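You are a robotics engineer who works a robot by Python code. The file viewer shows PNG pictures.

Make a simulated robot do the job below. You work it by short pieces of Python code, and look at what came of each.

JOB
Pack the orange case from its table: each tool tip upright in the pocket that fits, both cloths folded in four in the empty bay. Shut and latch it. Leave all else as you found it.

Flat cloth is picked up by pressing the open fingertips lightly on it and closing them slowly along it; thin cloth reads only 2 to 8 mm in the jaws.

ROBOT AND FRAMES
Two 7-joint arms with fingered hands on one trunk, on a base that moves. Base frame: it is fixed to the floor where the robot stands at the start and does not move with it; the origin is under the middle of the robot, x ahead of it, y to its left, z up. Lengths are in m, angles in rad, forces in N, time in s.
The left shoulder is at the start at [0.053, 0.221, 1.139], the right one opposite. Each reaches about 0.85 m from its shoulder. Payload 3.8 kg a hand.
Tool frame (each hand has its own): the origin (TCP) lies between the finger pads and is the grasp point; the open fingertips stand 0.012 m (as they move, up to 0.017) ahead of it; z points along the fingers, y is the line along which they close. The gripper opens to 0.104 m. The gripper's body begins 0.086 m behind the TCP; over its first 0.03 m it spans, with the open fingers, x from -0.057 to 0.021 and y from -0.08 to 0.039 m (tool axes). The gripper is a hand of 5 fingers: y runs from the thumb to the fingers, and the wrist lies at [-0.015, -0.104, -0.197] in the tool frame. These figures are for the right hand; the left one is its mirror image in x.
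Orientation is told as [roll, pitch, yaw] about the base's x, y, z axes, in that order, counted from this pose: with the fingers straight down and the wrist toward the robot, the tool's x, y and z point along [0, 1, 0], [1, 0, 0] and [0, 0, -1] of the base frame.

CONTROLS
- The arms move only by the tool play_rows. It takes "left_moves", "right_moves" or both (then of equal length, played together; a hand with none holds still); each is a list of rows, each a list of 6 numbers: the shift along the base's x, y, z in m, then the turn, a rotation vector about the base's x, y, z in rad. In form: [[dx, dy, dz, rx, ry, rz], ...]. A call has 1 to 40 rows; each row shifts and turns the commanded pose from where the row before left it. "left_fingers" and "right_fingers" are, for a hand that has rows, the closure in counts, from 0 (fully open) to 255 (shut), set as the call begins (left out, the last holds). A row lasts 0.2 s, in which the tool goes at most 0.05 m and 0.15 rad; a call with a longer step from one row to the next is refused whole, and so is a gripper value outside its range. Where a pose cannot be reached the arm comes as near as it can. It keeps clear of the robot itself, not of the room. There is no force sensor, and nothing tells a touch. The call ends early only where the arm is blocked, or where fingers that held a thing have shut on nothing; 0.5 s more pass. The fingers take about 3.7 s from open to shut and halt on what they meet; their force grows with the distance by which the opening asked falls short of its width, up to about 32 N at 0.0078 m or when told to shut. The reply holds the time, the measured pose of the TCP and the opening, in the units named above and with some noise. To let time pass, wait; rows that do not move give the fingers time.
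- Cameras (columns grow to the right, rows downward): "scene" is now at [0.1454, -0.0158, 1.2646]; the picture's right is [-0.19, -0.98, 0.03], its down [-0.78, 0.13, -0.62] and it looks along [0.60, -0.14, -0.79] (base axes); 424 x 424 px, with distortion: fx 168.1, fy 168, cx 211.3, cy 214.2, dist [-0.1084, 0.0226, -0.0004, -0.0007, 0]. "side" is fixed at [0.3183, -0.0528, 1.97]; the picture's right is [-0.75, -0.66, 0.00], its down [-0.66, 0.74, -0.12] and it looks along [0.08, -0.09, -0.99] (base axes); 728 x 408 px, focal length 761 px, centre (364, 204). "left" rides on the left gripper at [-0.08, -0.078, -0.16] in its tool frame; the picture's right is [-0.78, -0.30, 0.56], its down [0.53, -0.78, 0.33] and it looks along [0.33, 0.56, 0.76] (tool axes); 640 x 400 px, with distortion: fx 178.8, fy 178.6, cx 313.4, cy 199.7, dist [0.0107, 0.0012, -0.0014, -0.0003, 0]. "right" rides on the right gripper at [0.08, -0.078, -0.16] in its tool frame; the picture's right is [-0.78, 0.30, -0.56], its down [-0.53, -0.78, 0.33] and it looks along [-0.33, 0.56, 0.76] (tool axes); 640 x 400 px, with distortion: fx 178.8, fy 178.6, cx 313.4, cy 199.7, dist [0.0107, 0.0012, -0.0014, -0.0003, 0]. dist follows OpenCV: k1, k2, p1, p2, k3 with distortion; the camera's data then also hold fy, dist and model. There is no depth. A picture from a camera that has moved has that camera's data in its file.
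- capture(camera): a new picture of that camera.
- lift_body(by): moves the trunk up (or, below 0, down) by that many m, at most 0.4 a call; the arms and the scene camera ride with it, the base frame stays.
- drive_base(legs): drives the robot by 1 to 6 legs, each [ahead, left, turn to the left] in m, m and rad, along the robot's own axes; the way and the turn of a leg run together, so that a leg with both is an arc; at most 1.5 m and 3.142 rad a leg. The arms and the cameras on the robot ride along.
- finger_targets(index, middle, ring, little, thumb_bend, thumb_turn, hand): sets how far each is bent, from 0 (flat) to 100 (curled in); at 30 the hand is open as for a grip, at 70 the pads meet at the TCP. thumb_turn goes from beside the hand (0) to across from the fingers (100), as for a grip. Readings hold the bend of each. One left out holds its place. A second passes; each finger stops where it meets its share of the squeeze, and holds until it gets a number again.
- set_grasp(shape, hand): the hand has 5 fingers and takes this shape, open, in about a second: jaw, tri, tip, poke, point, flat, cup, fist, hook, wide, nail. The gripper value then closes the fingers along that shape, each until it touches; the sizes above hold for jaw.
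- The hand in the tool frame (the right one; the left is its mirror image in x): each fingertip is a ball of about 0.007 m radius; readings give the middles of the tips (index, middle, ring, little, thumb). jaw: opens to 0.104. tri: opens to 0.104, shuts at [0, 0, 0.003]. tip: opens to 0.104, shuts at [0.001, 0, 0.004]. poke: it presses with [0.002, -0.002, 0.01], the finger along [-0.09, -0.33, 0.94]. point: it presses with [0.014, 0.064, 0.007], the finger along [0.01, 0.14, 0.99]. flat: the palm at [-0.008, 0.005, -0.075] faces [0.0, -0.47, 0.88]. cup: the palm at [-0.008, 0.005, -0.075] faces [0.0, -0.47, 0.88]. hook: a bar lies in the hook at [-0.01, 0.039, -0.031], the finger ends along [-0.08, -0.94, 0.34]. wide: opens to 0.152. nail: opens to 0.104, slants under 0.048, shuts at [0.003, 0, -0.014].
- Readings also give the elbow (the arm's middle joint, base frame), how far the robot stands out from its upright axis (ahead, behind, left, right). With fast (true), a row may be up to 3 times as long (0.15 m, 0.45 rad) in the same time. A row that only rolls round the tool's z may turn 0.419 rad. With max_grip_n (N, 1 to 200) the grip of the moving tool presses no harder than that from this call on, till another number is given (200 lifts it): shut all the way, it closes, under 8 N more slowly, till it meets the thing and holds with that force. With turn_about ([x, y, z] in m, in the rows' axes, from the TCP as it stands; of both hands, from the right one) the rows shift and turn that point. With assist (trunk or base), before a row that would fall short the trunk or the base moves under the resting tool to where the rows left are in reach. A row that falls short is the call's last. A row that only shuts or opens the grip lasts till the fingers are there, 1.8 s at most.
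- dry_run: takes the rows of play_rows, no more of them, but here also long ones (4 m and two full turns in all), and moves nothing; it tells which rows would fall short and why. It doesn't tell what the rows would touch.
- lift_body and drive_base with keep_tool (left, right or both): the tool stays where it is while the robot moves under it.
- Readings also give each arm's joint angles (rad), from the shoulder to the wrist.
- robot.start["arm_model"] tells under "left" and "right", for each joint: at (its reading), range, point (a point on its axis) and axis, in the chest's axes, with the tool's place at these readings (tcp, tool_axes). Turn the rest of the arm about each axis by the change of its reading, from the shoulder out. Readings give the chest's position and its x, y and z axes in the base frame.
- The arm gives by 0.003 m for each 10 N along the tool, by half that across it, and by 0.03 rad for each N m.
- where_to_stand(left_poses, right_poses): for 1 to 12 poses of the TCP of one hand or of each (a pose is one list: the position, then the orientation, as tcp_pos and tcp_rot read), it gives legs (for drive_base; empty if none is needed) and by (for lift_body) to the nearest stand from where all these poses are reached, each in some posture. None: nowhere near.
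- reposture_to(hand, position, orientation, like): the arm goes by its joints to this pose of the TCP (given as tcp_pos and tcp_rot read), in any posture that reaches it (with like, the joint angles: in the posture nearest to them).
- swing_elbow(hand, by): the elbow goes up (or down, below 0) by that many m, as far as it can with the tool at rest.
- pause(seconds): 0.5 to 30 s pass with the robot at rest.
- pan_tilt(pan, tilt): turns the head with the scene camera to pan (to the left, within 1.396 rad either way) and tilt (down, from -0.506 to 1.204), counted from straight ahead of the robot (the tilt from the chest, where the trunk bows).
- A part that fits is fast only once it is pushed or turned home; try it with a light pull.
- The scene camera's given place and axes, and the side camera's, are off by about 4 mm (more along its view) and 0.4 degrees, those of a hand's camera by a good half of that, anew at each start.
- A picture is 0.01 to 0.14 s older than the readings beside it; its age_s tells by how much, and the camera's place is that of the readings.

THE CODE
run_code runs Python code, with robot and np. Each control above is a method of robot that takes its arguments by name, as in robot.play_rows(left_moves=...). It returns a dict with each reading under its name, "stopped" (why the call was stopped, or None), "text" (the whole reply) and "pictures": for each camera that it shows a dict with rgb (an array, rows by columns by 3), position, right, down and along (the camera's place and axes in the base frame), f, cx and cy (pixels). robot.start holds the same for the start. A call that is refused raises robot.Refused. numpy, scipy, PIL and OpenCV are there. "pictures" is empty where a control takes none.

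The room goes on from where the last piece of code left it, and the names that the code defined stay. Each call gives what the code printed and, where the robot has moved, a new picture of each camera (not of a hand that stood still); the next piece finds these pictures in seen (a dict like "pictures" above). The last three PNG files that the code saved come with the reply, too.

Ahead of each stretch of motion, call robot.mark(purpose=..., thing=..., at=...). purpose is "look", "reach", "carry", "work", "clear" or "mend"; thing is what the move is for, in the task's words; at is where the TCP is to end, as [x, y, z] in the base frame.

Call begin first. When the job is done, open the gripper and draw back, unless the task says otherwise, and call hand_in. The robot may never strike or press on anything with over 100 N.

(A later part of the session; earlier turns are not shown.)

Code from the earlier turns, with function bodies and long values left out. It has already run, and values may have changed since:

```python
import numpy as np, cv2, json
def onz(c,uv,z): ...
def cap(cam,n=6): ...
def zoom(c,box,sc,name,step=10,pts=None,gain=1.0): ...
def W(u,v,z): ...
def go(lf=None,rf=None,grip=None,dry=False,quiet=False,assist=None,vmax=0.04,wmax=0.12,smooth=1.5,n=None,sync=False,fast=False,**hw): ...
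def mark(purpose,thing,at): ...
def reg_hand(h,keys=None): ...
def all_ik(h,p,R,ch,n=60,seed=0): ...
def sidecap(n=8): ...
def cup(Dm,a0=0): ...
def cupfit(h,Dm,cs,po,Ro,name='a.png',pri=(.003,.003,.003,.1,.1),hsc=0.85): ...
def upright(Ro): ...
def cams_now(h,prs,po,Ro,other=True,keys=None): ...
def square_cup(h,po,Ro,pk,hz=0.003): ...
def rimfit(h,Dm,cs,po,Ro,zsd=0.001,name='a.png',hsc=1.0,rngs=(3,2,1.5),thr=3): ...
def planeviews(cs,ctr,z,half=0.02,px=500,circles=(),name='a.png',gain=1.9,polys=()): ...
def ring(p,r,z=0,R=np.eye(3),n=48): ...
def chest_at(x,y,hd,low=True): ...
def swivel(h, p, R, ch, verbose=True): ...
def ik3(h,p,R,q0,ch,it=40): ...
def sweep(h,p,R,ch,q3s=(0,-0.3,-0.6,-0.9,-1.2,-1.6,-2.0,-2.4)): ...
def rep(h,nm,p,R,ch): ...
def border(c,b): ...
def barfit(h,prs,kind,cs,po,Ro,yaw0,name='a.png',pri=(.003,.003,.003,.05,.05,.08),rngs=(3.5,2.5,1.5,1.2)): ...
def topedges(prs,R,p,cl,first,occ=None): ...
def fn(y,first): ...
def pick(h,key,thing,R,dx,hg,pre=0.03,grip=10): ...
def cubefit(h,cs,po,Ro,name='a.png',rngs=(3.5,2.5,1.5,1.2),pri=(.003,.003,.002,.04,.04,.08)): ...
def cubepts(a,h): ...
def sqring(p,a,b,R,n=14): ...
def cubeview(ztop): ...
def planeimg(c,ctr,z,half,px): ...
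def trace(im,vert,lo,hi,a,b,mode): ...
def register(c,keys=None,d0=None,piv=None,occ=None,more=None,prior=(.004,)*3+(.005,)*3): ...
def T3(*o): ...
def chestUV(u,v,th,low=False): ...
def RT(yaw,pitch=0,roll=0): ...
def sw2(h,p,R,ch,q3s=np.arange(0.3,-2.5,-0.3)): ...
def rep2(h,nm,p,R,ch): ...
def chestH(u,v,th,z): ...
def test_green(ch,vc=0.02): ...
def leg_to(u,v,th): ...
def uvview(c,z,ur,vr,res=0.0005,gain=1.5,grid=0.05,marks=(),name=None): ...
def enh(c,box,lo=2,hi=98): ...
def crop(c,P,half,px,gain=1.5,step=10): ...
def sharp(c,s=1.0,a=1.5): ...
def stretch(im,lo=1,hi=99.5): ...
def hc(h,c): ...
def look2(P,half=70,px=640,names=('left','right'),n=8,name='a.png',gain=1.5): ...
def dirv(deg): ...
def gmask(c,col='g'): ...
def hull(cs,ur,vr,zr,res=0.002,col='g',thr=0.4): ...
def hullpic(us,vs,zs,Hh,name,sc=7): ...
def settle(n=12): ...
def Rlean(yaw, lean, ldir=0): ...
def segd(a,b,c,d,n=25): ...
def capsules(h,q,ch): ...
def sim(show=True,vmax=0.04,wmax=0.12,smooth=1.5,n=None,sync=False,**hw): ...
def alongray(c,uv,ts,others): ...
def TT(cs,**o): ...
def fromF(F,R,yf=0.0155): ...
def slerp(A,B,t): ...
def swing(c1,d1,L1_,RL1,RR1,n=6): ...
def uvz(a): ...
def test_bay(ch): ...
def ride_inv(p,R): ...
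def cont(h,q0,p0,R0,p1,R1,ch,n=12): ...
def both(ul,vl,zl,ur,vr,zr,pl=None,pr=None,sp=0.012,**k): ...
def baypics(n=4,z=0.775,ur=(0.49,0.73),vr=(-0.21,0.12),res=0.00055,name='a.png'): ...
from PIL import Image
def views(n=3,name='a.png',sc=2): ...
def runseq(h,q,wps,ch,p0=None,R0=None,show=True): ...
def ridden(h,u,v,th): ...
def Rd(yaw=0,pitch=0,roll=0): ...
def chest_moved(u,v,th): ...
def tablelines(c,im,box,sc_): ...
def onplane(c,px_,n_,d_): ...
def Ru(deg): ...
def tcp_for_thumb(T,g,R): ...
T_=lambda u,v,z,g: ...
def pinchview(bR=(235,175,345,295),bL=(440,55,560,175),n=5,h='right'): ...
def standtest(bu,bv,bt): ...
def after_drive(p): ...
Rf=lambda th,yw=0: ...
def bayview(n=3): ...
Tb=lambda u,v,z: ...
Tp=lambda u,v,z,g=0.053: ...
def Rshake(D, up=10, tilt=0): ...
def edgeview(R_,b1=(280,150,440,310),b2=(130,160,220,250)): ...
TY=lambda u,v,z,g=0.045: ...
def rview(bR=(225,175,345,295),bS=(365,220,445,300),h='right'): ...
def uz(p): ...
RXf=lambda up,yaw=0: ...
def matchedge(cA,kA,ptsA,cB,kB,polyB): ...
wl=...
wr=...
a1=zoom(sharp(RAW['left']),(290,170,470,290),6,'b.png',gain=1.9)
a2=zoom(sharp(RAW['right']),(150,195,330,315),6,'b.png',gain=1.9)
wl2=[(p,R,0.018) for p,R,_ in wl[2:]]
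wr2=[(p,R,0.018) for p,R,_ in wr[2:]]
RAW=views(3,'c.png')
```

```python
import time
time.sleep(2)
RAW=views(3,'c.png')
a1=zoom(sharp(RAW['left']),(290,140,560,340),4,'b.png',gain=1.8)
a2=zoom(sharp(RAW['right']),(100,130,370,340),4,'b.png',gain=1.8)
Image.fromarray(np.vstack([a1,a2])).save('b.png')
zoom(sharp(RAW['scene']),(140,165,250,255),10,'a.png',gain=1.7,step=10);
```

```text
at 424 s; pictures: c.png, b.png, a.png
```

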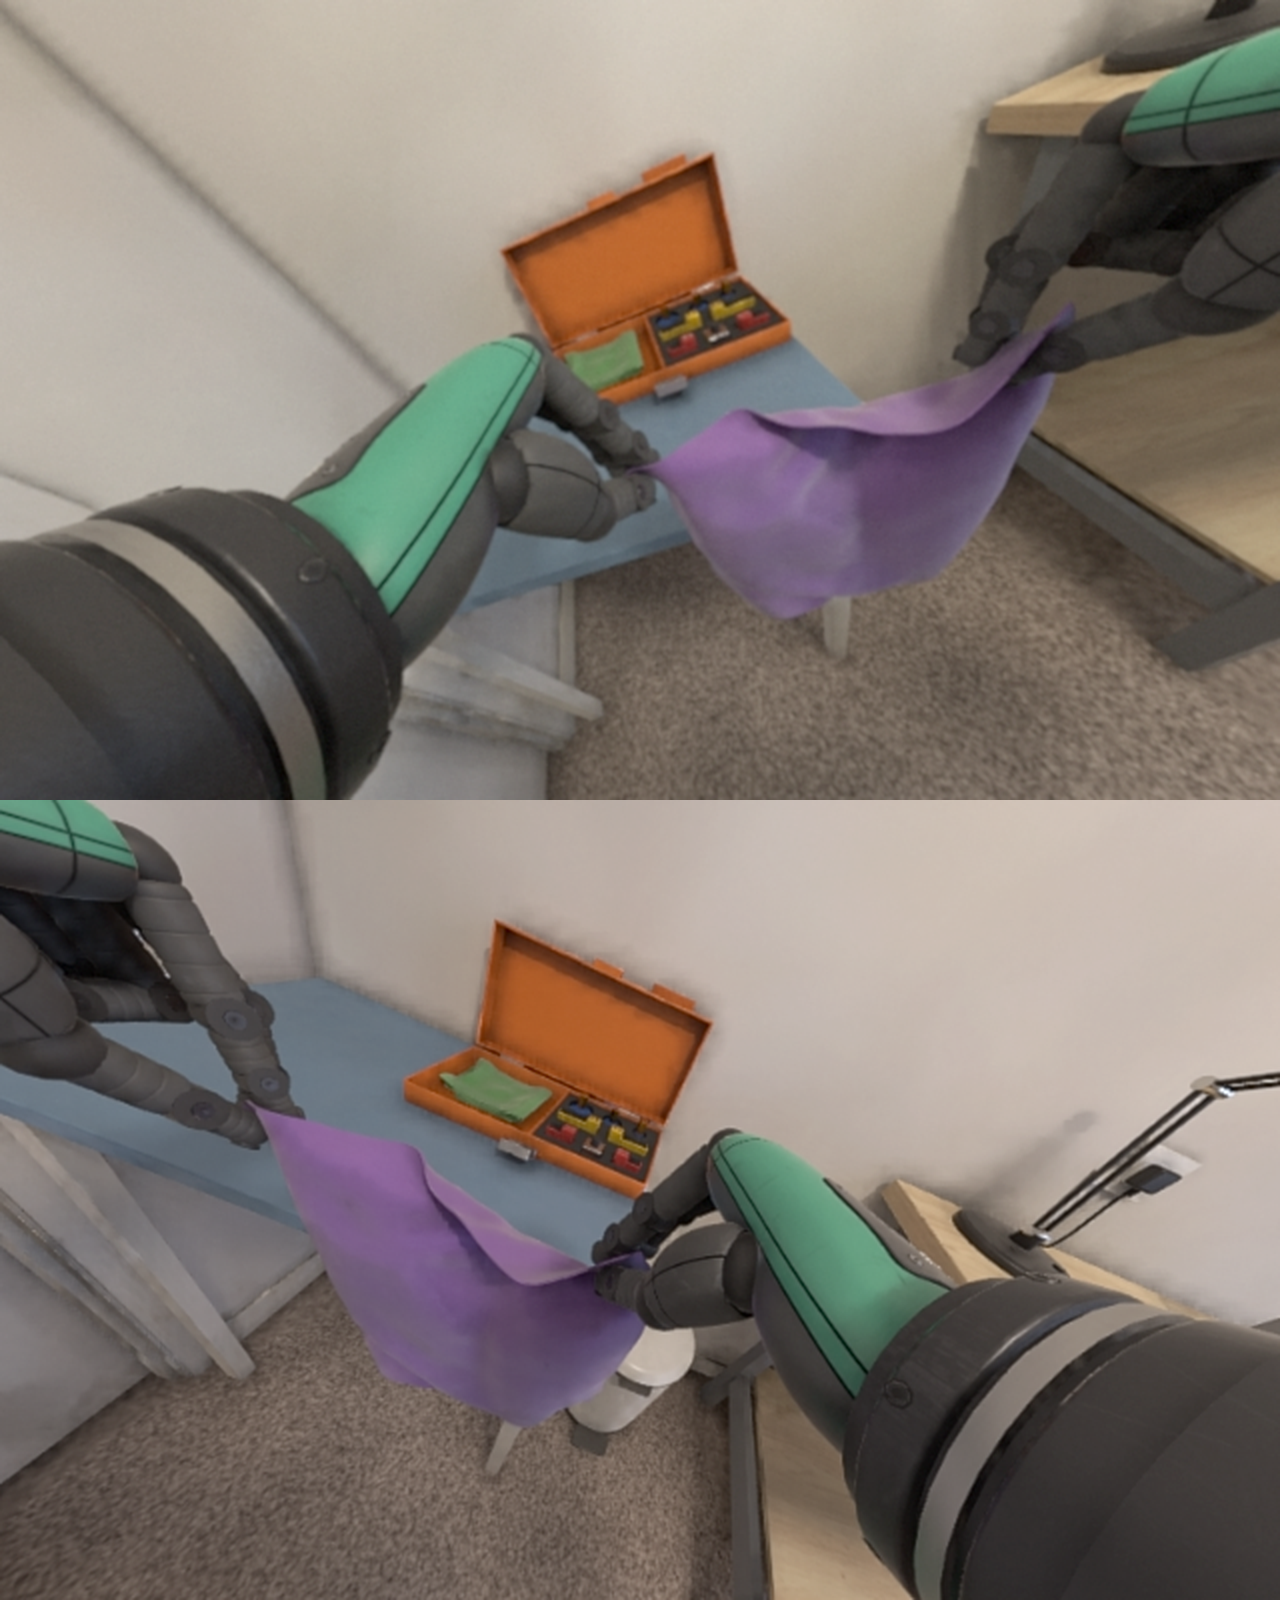

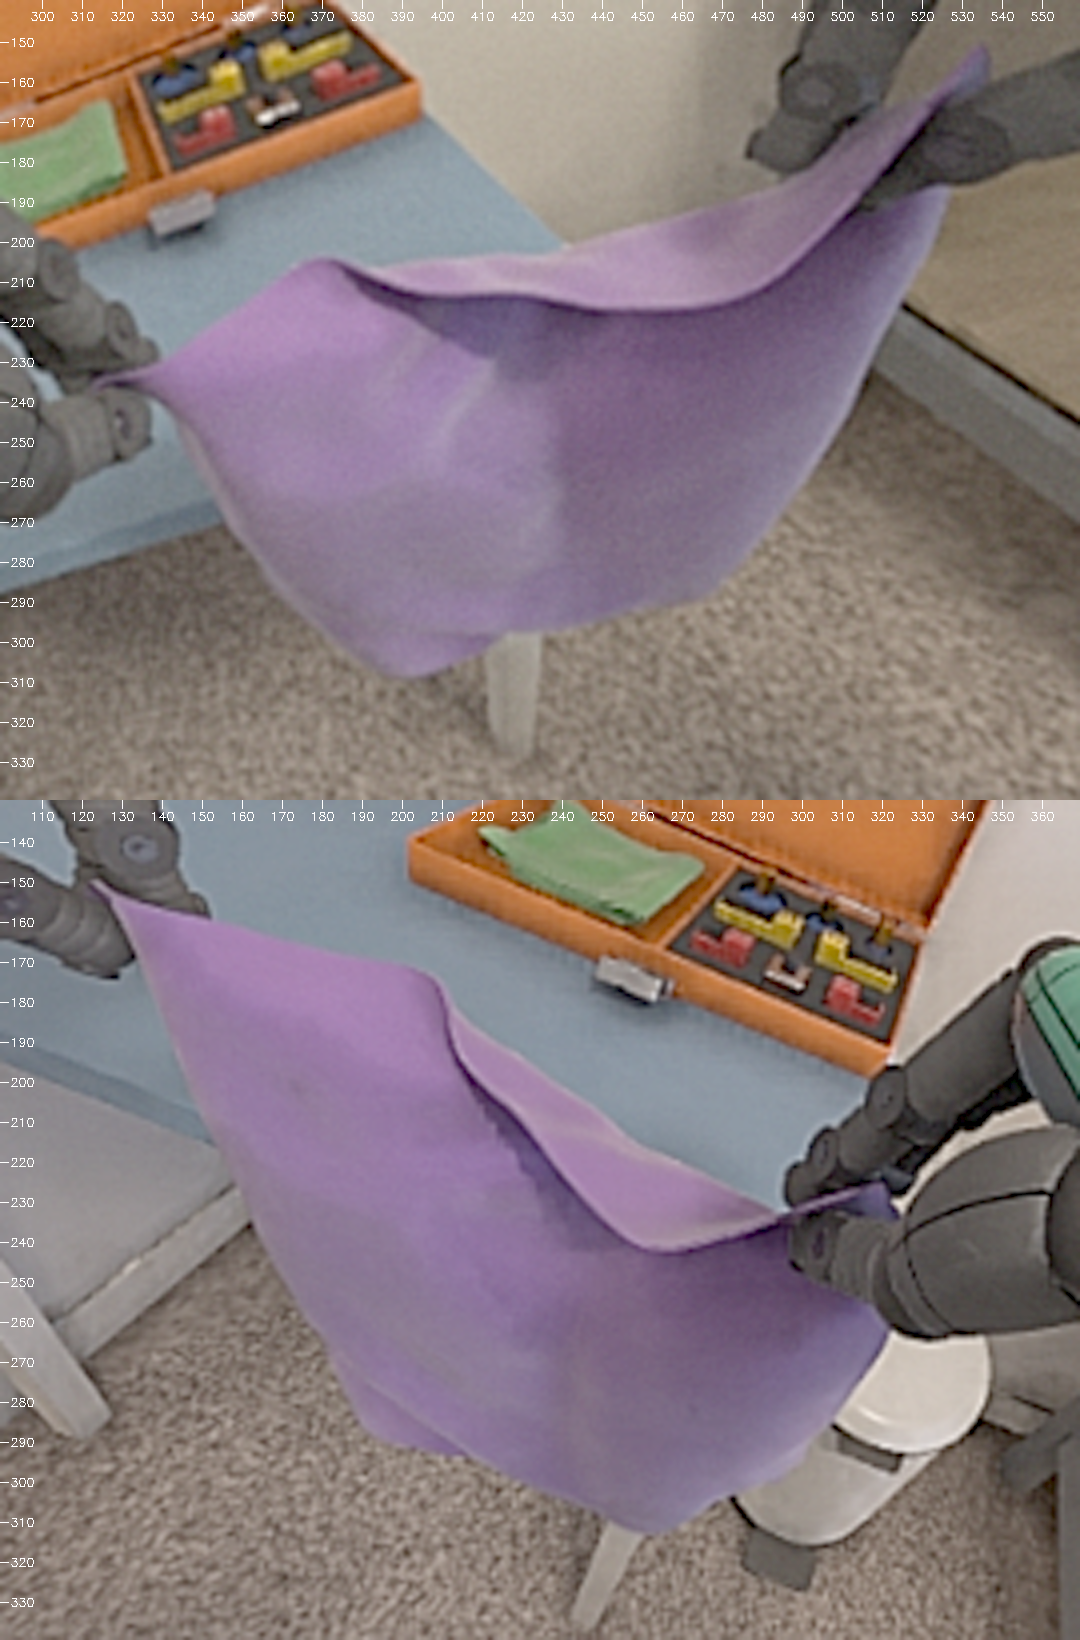

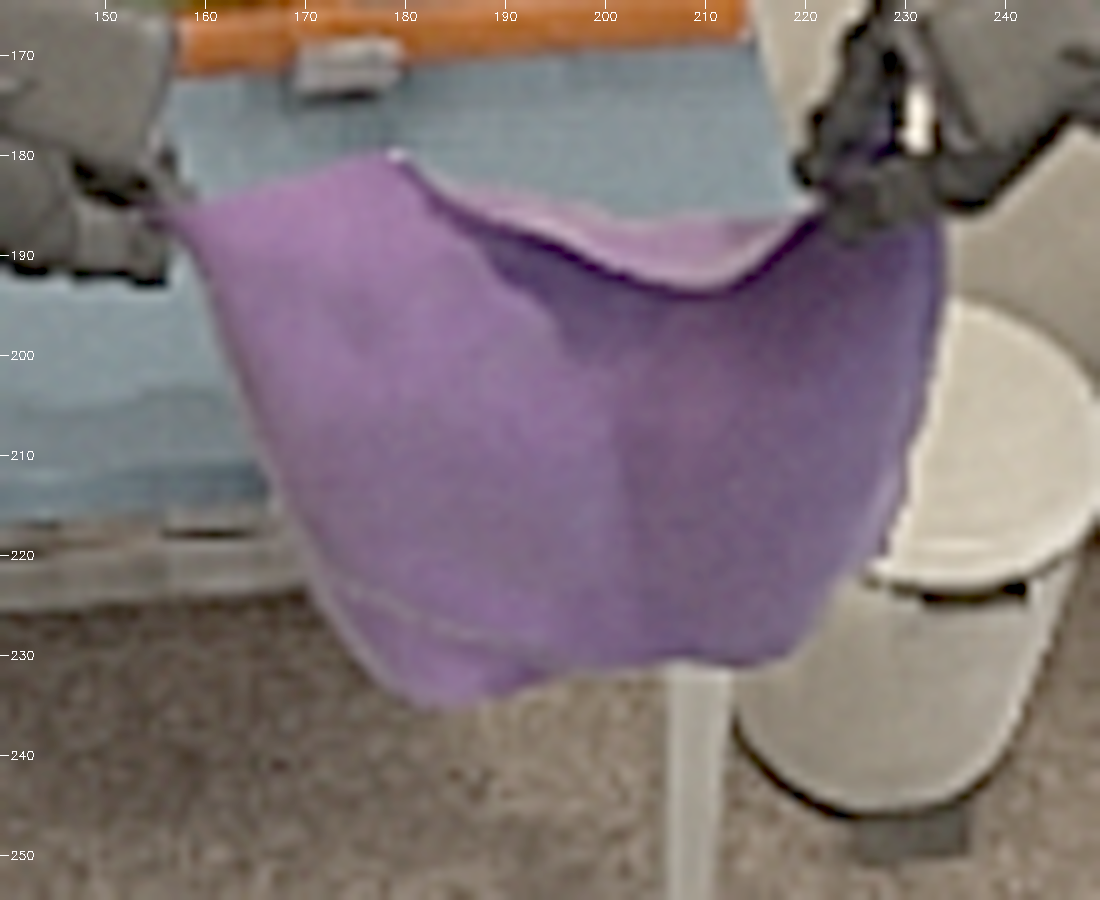

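```python
time.sleep(2.5)
RAW={k:cap(k,3) for k in('left','right','scene')}; RAW['side']=sidecap(5)
zoom(sharp(RAW['side']),(370,140,540,320),6,'a.png',gain=1.6)
a1=zoom(sharp(RAW['left']),(340,240,520,330),6,'b.png',gain=1.8)
a2=zoom(sharp(RAW['right']),(160,240,340,330),6,'b.png',gain=1.8)
a3=zoom(sharp(RAW['scene']),(155,205,245,245),12,'b.png',gain=1.8)
Image.fromarray(np.vstack([a1,a2,a3])).save('b.png')
_=TT(RAW,left=(313,236),right=(122.5,150))
_=TT(RAW,left=(536,151),right=(320,225.5))
```

```text
[ 0.2505 -0.1385] 0.948 [2.8, 2.6]
[ 0.2436 -0.3314] 0.961 [4.7, 4.0]
at 430 s; pictures: a.png, b.png
```

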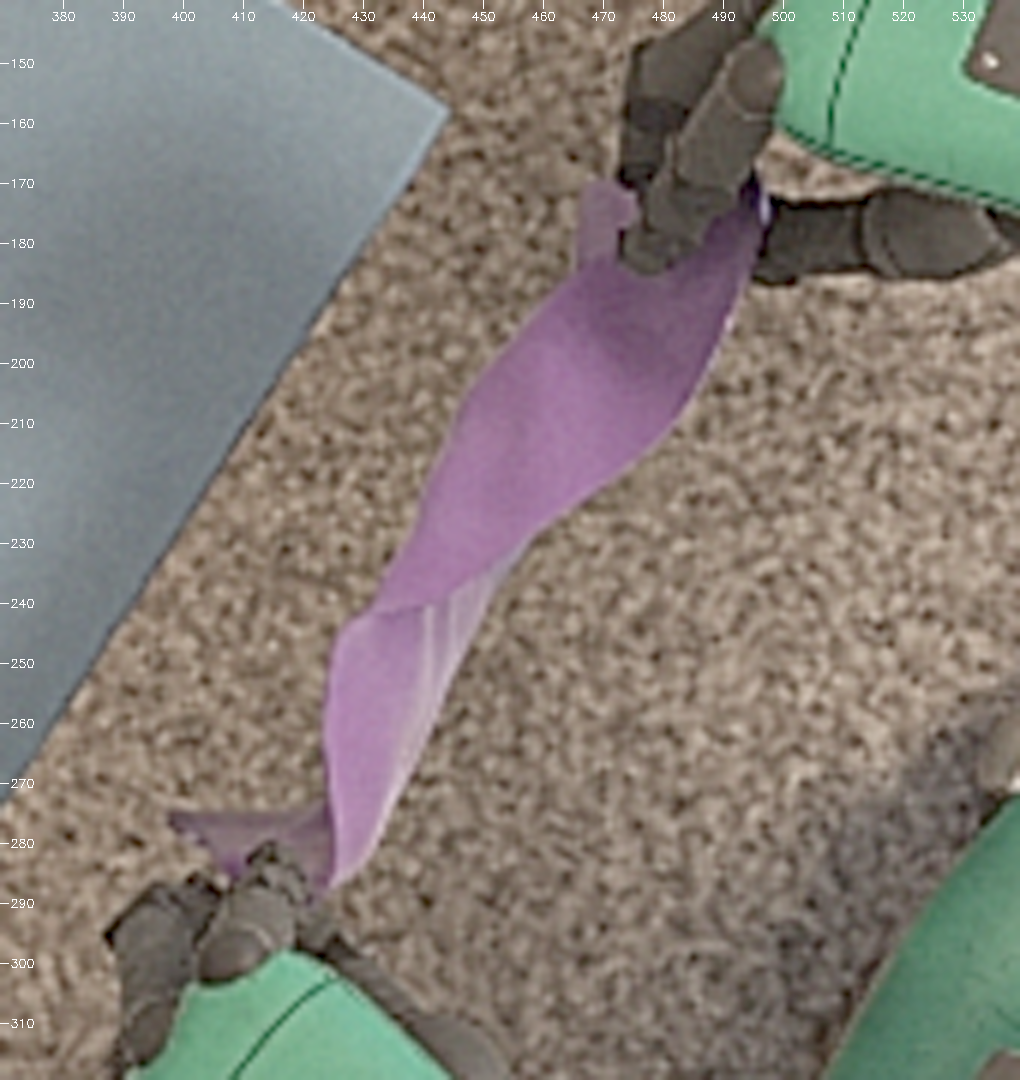

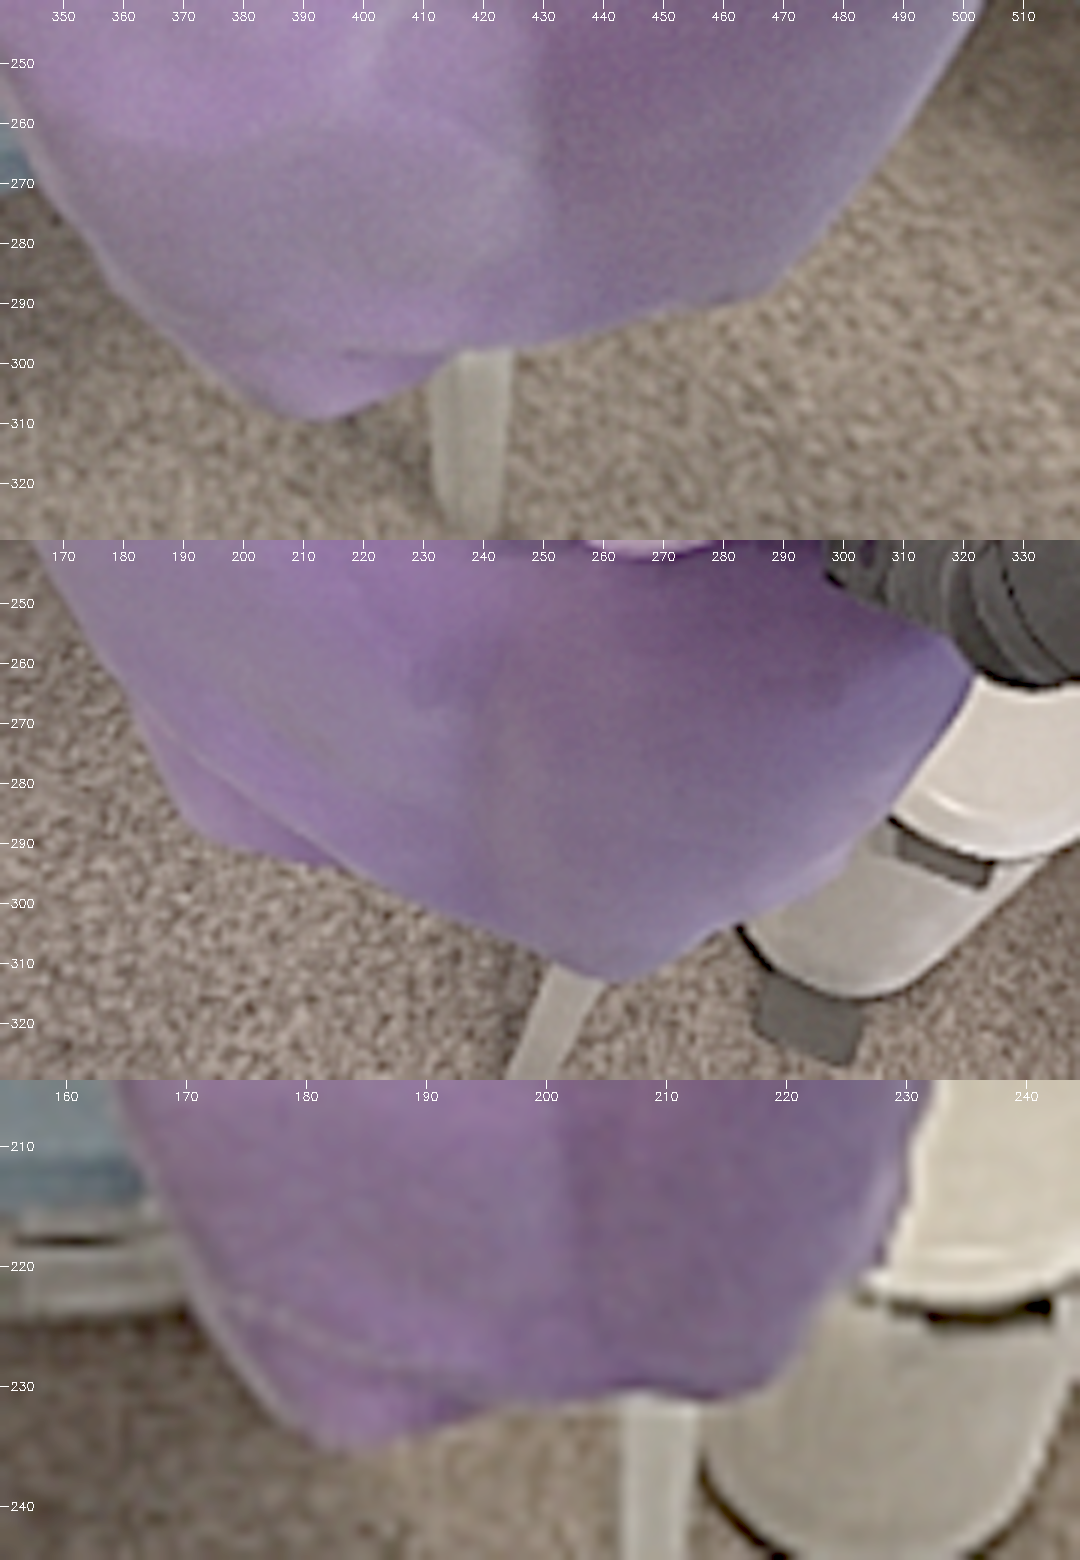

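```python
RLb=RT(2,12,-14); RRb=RT(0,12,30)
wl=[(W(0.32,-0.158,0.946),RT(3,15,-16),0.022),(W(0.385,-0.171,0.932),RLb,0.022),(W(0.465,-0.171,0.893),RLb,0.02)]
wr=[(W(0.32,-0.358,0.927),RT(0,15,26),0.022),(W(0.380,-0.376,0.913),RRb,0.022),(W(0.455,-0.376,0.876),RRb,0.02)]
o_=sim(left=wl,right=wr,sync=True)
go(left=wl,right=wr,sync=True,dry=True)
```

```text
left N 13 err 0.0000 q [ 1.04  0.2  -0.68  1.4   0.33 -1.16  0.73] elbow [0.06 0.05] 0.95 wrist [ 0.32 -0.11] 1.06
right N 13 err 0.0000 q [ 1.01  0.84 -0.83  1.54  1.05 -0.7   0.68] elbow [ 0.02 -0.63] 0.99 wrist [ 0.32 -0.49] 1.01
arm-arm (0.078, 0, 'cam', 'cam') left max v 0.222 lowest over table (0.925, 12, 'left', 'palm')
left rows 13 model err 0.0000 q [ 1.04  0.2  -0.68  1.4   0.33 -1.16  0.73] elbow [0.0511 0.0634 0.9461] max elbow v 0.144
right rows 13 model err 0.0000 q [ 1.01  0.84 -0.83  1.54  1.05 -0.7   0.68] elbow [ 0.1218 -0.6195  0.989 ] max elbow v -0.631
['every row is in reach']
at 433 s; pictures: scene, side
```

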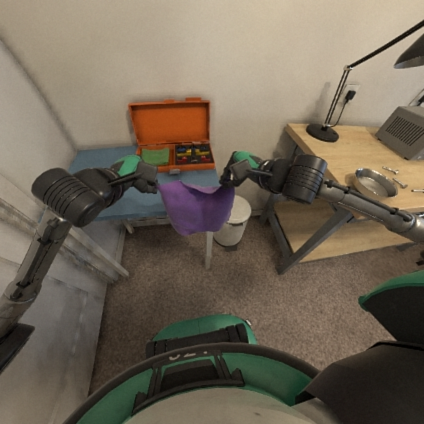

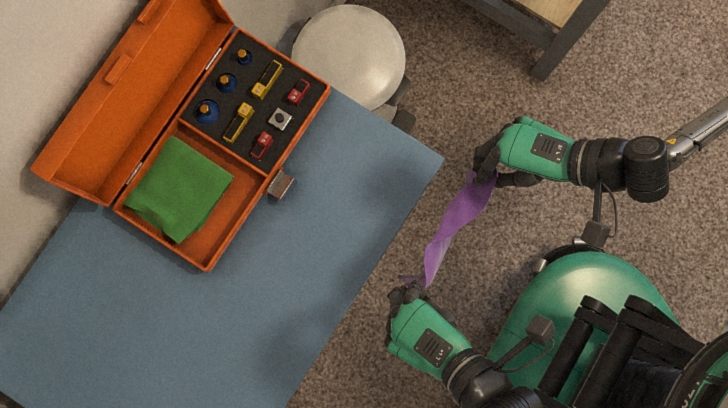

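```python
_=TT(RAW,left=(391,309),right=(192,287),scene=(183,234))
wl=[(W(0.278,-0.146,0.918),RT(3,16,-17),0.02),(W(0.335,-0.163,0.912),RT(3,14,-15),0.022),(W(0.40,-0.171,0.906),RLb,0.02),(W(0.465,-0.171,0.890),RLb,0.016)]
wr=[(W(0.280,-0.342,0.903),RT(0,16,24),0.02),(W(0.334,-0.366,0.893),RT(0,14,28),0.022),(W(0.394,-0.376,0.888),RRb,0.02),(W(0.455,-0.376,0.874),RRb,0.016)]
mark('work','purple cloth',wl[-1][0])
go(left=wl,right=wr,sync=True,grip=7)
RAW=views(3,'c.png')
zoom(sharp(RAW['side']),(280,90,480,290),5,'a.png',gain=1.5)
zoom(sharp(RAW['scene']),(150,145,250,235),10,'b.png',gain=1.7,step=10);
```

```text
[ 0.2406 -0.1936] 0.714 [2.8, 1.3, 0.6]
left tcp [ 0.4843 -0.0974  0.8913] uv [ 0.4631 -0.172 ] rpy [-14.3 -12.2  11.2] err mm [-1.7 -1.2  1.3] gap 0.0 elb [0.051 0.074 0.951] v=0.065 q [1.065, 0.239, -0.738, 1.415, 0.363, -1.147, 0.782]
right tcp [ 0.508  -0.301   0.8761] uv [ 0.4547 -0.3768] rpy [ 29.8 -11.9   9. ] err mm [-0.2 -0.8  2.1] gap 0.0 elb [ 0.1221 -0.622   0.9919] v=-0.633 q [1.023, 0.848, -0.848, 1.545, 1.054, -0.7, 0.691]
t 436.9 chest [-0.1665, -0.2458, 1.1229] base [-0.1833, -0.2517, 0.205] stopped: None
at 437 s; pictures: scene, right, left, side, c.png, a.png, b.png
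```

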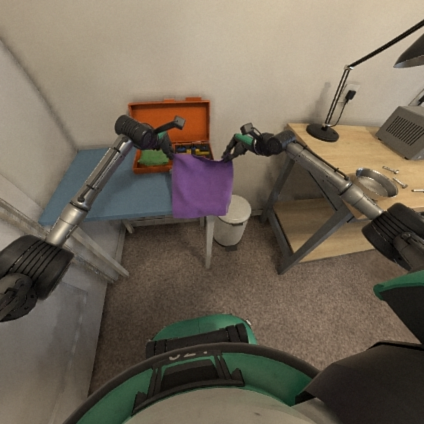

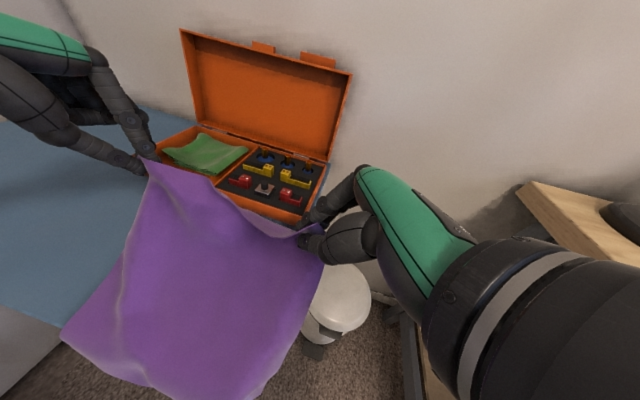

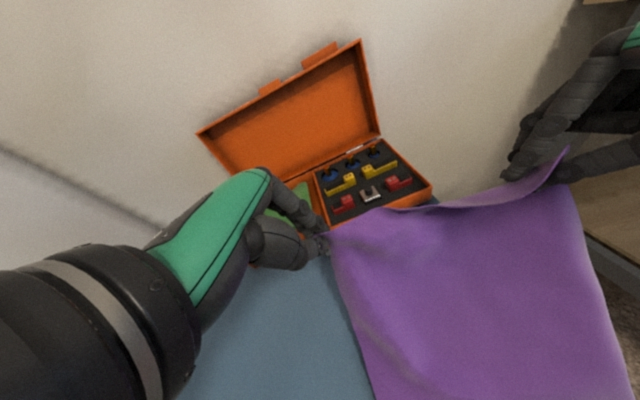

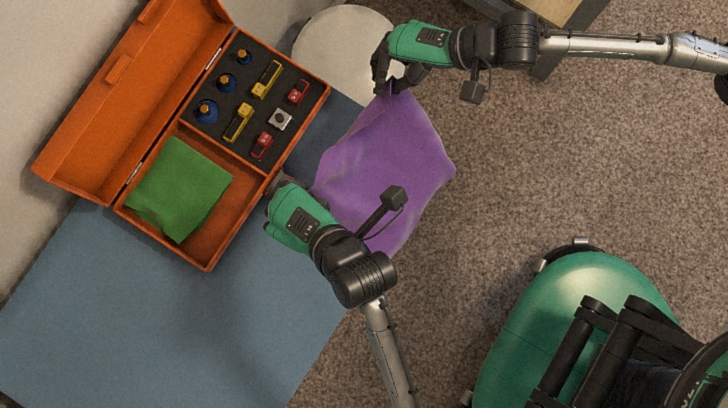

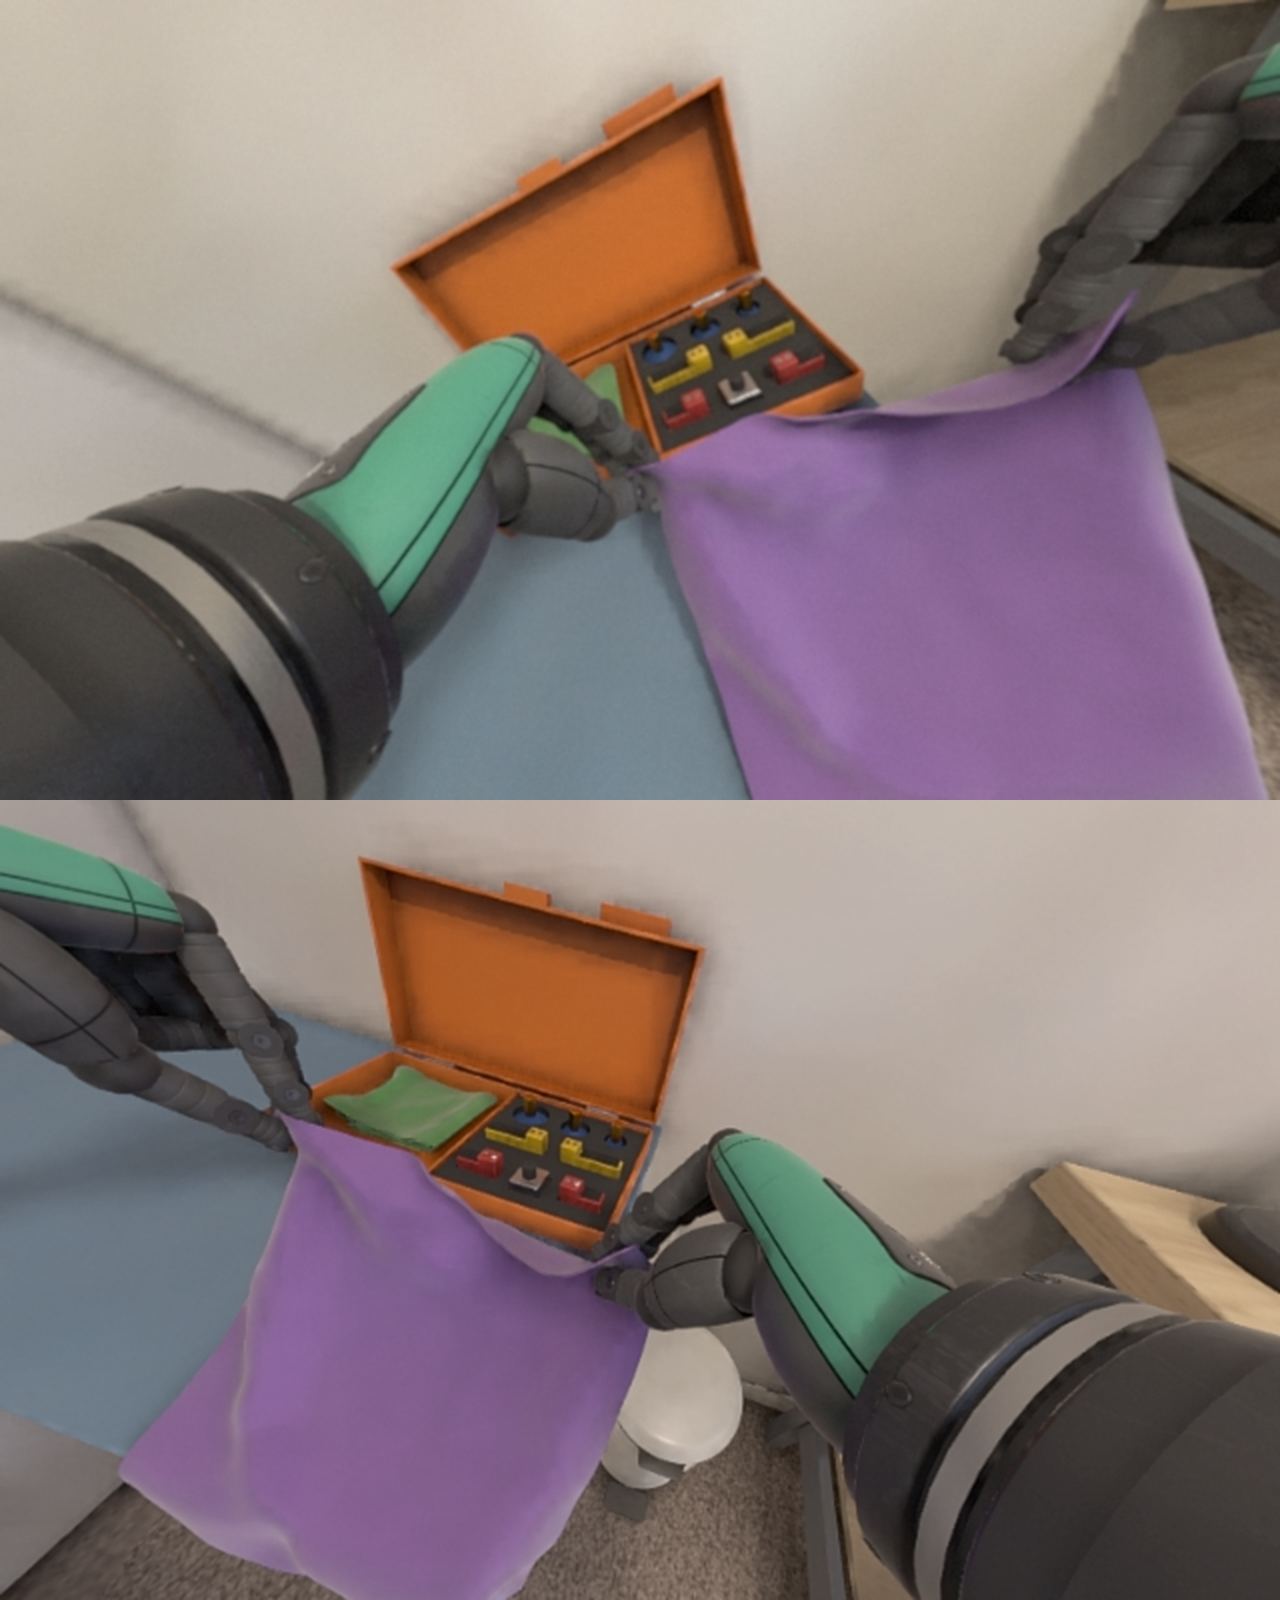

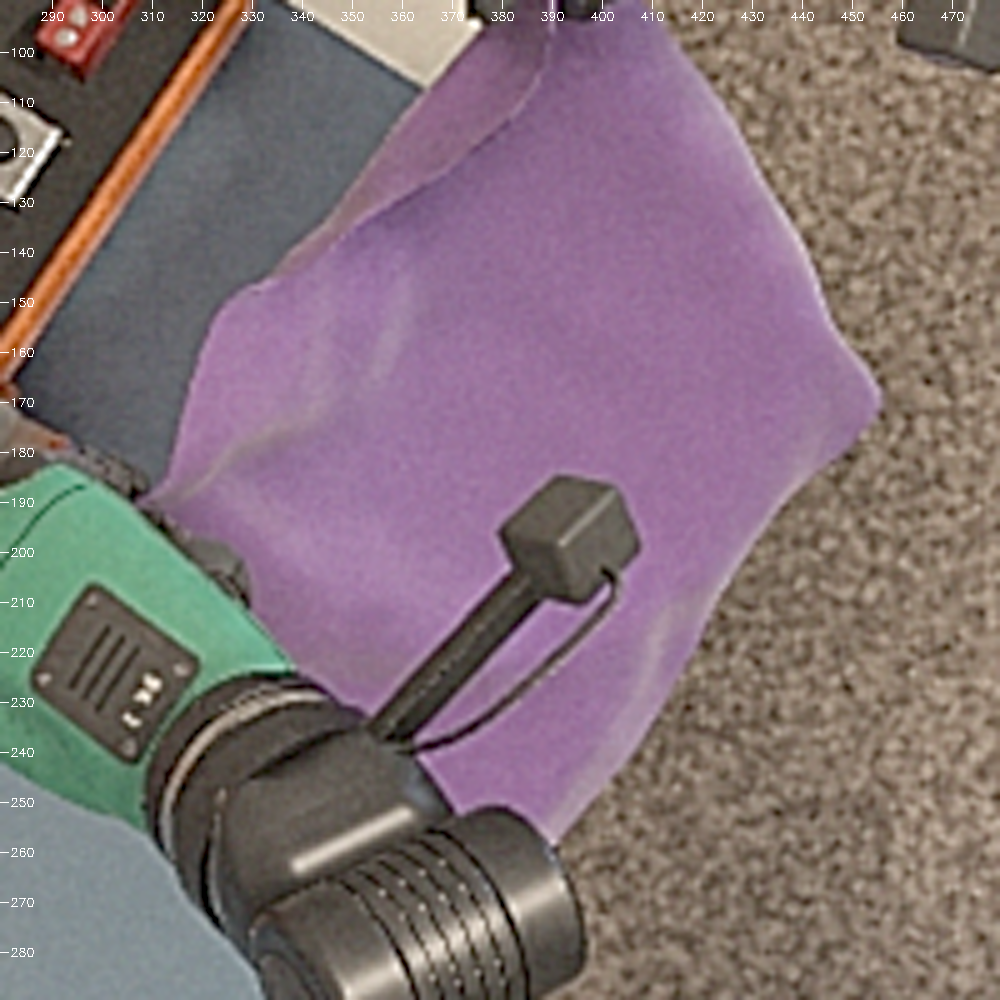

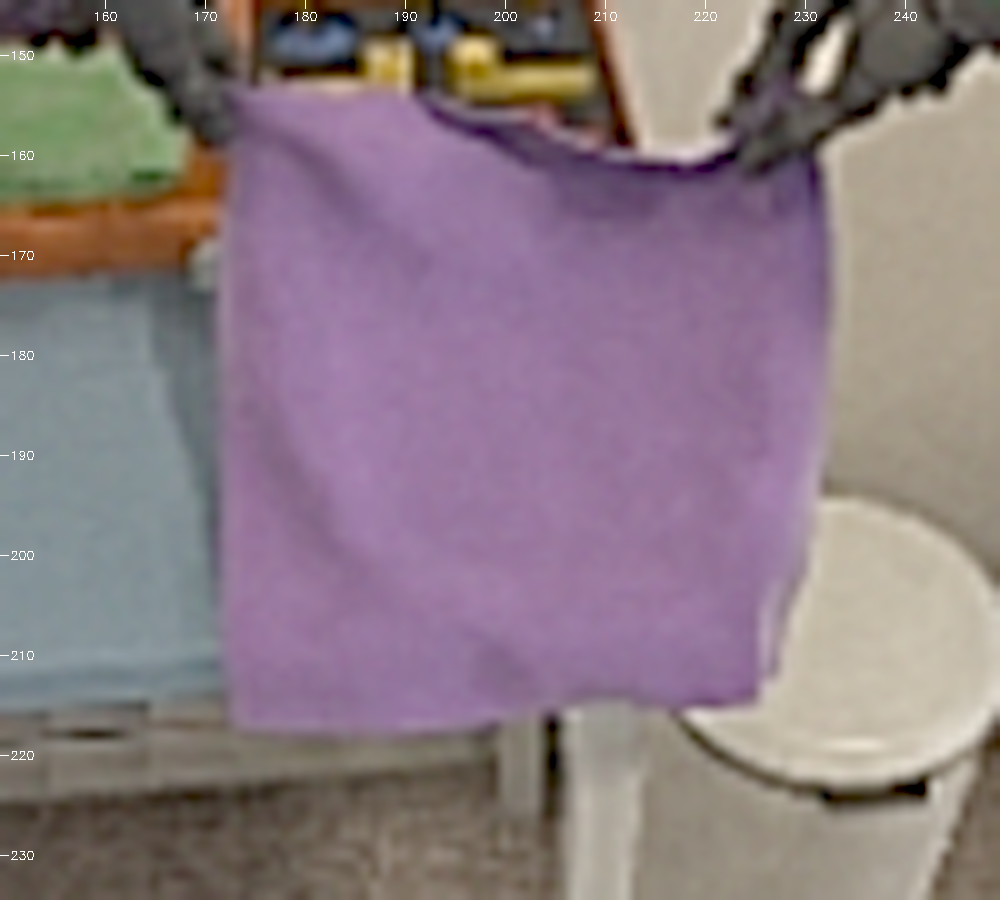

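```python
print('LL corner'); _=TT(RAW,right=(60,336),scene=(172.7,217))
print('hem mid'); matchedge(RAW['scene'],'scene',[(180,217.7),(190,217.5),(198,216.5)],RAW['right'],'right',[(60,336),(90,362),(120,378),(150,388),(165,399)])
for px in[(400,250),(418,220),(435,192),(455,170),(445,152),(430,122)]:
    print(px,uz(onz(RAW['side'],px,0.752).ravel()))
print('right edge'); matchedge(RAW['scene'],'scene',[(232.5,170),(232,185),(230.3,200),(227,211)],RAW['right'],'right',[(323,268),(313,295),(300,330),(283,360),(262,395)])
matchedge(RAW['scene'],'scene',[(232.5,170),(232,185),(230.3,200),(227,211)],RAW['side'],'side',[(412,96),(430,122),(440,140),(446,155),(455,168)])
```

```text
LL corner
[ 0.3086 -0.1576] 0.742 [7.7, 1.7]
hem mid
(180, 217.7) [ 89. 361.] [ 0.303 -0.189  0.73 ] 0.1
(190, 217.5) [117. 376.] [ 0.301 -0.226  0.729] 0.2
(198, 216.5) [143. 386.] [ 0.302 -0.256  0.729] 0.0
(400, 250) [ 0.3   -0.19   0.752]
(418, 220) [ 0.302 -0.247  0.752]
(435, 192) [ 0.303 -0.3    0.752]
(455, 170) [ 0.295 -0.348  0.752]
(445, 152) [ 0.324 -0.364  0.752]
(430, 122) [ 0.371 -0.393  0.752]
right edge
(232.5, 170) [318. 281.] [ 0.423 -0.402  0.838] 0.0
(232, 185) [304. 320.] [ 0.396 -0.4    0.786] 0.1
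(230.3, 200) [276. 372.] [ 0.348 -0.387  0.753] 0.0
(227, 211) [300. 330.] [ 0.423 -0.411  0.584] 0.0
(232.5, 170) [412.  96.] [ 0.41  -0.393  0.849] 1.9
(232, 185) [414. 100.] [ 0.411 -0.406  0.772] 0.0
(230.3, 200) [432. 126.] [ 0.366 -0.394  0.732] 0.1
(227, 211) [444. 150.] [ 0.328 -0.375  0.711] 0.0
at 437 s; pictures: none, as the robot has not moved
```

```python
wl=[(W(0.510,-0.171,0.893),RT(2,10,-14),0.011)]
wr=[(W(0.503,-0.376,0.878),RT(0,10,30),0.011)]
go(left=wl,right=wr,sync=True,grip=7)
RAW=views(3,'c.png')
zoom(sharp(RAW['side']),(270,70,470,270),5,'a.png',gain=1.5)
zoom(sharp(RAW['scene']),(150,135,250,225),10,'b.png',gain=1.7,step=10);
```

```text
left tcp [ 0.5284 -0.0902  0.8945] uv [ 0.5078 -0.1717] rpy [-13.9 -10.4  10.8] err mm [-2.1 -1.1  1.5] gap 0.0 elb [0.0802 0.049  0.9831] v=0.036 q [1.199, 0.134, -0.724, 1.114, 0.428, -1.065, 0.672]
right tcp [ 0.5545 -0.293   0.88  ] uv [ 0.5018 -0.3761] rpy [ 30.1 -10.2   9.1] err mm [-1.1 -0.3  2. ] gap 0.0 elb [ 0.153  -0.58    0.9969] v=-0.597 q [1.145, 0.693, -0.855, 1.265, 1.168, -0.74, 0.501]
t 439.1 chest [-0.1666, -0.2459, 1.1229] base [-0.1833, -0.2517, 0.205] stopped: None
at 442 s; pictures: scene, right, left, side, c.png, a.png, b.png
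```

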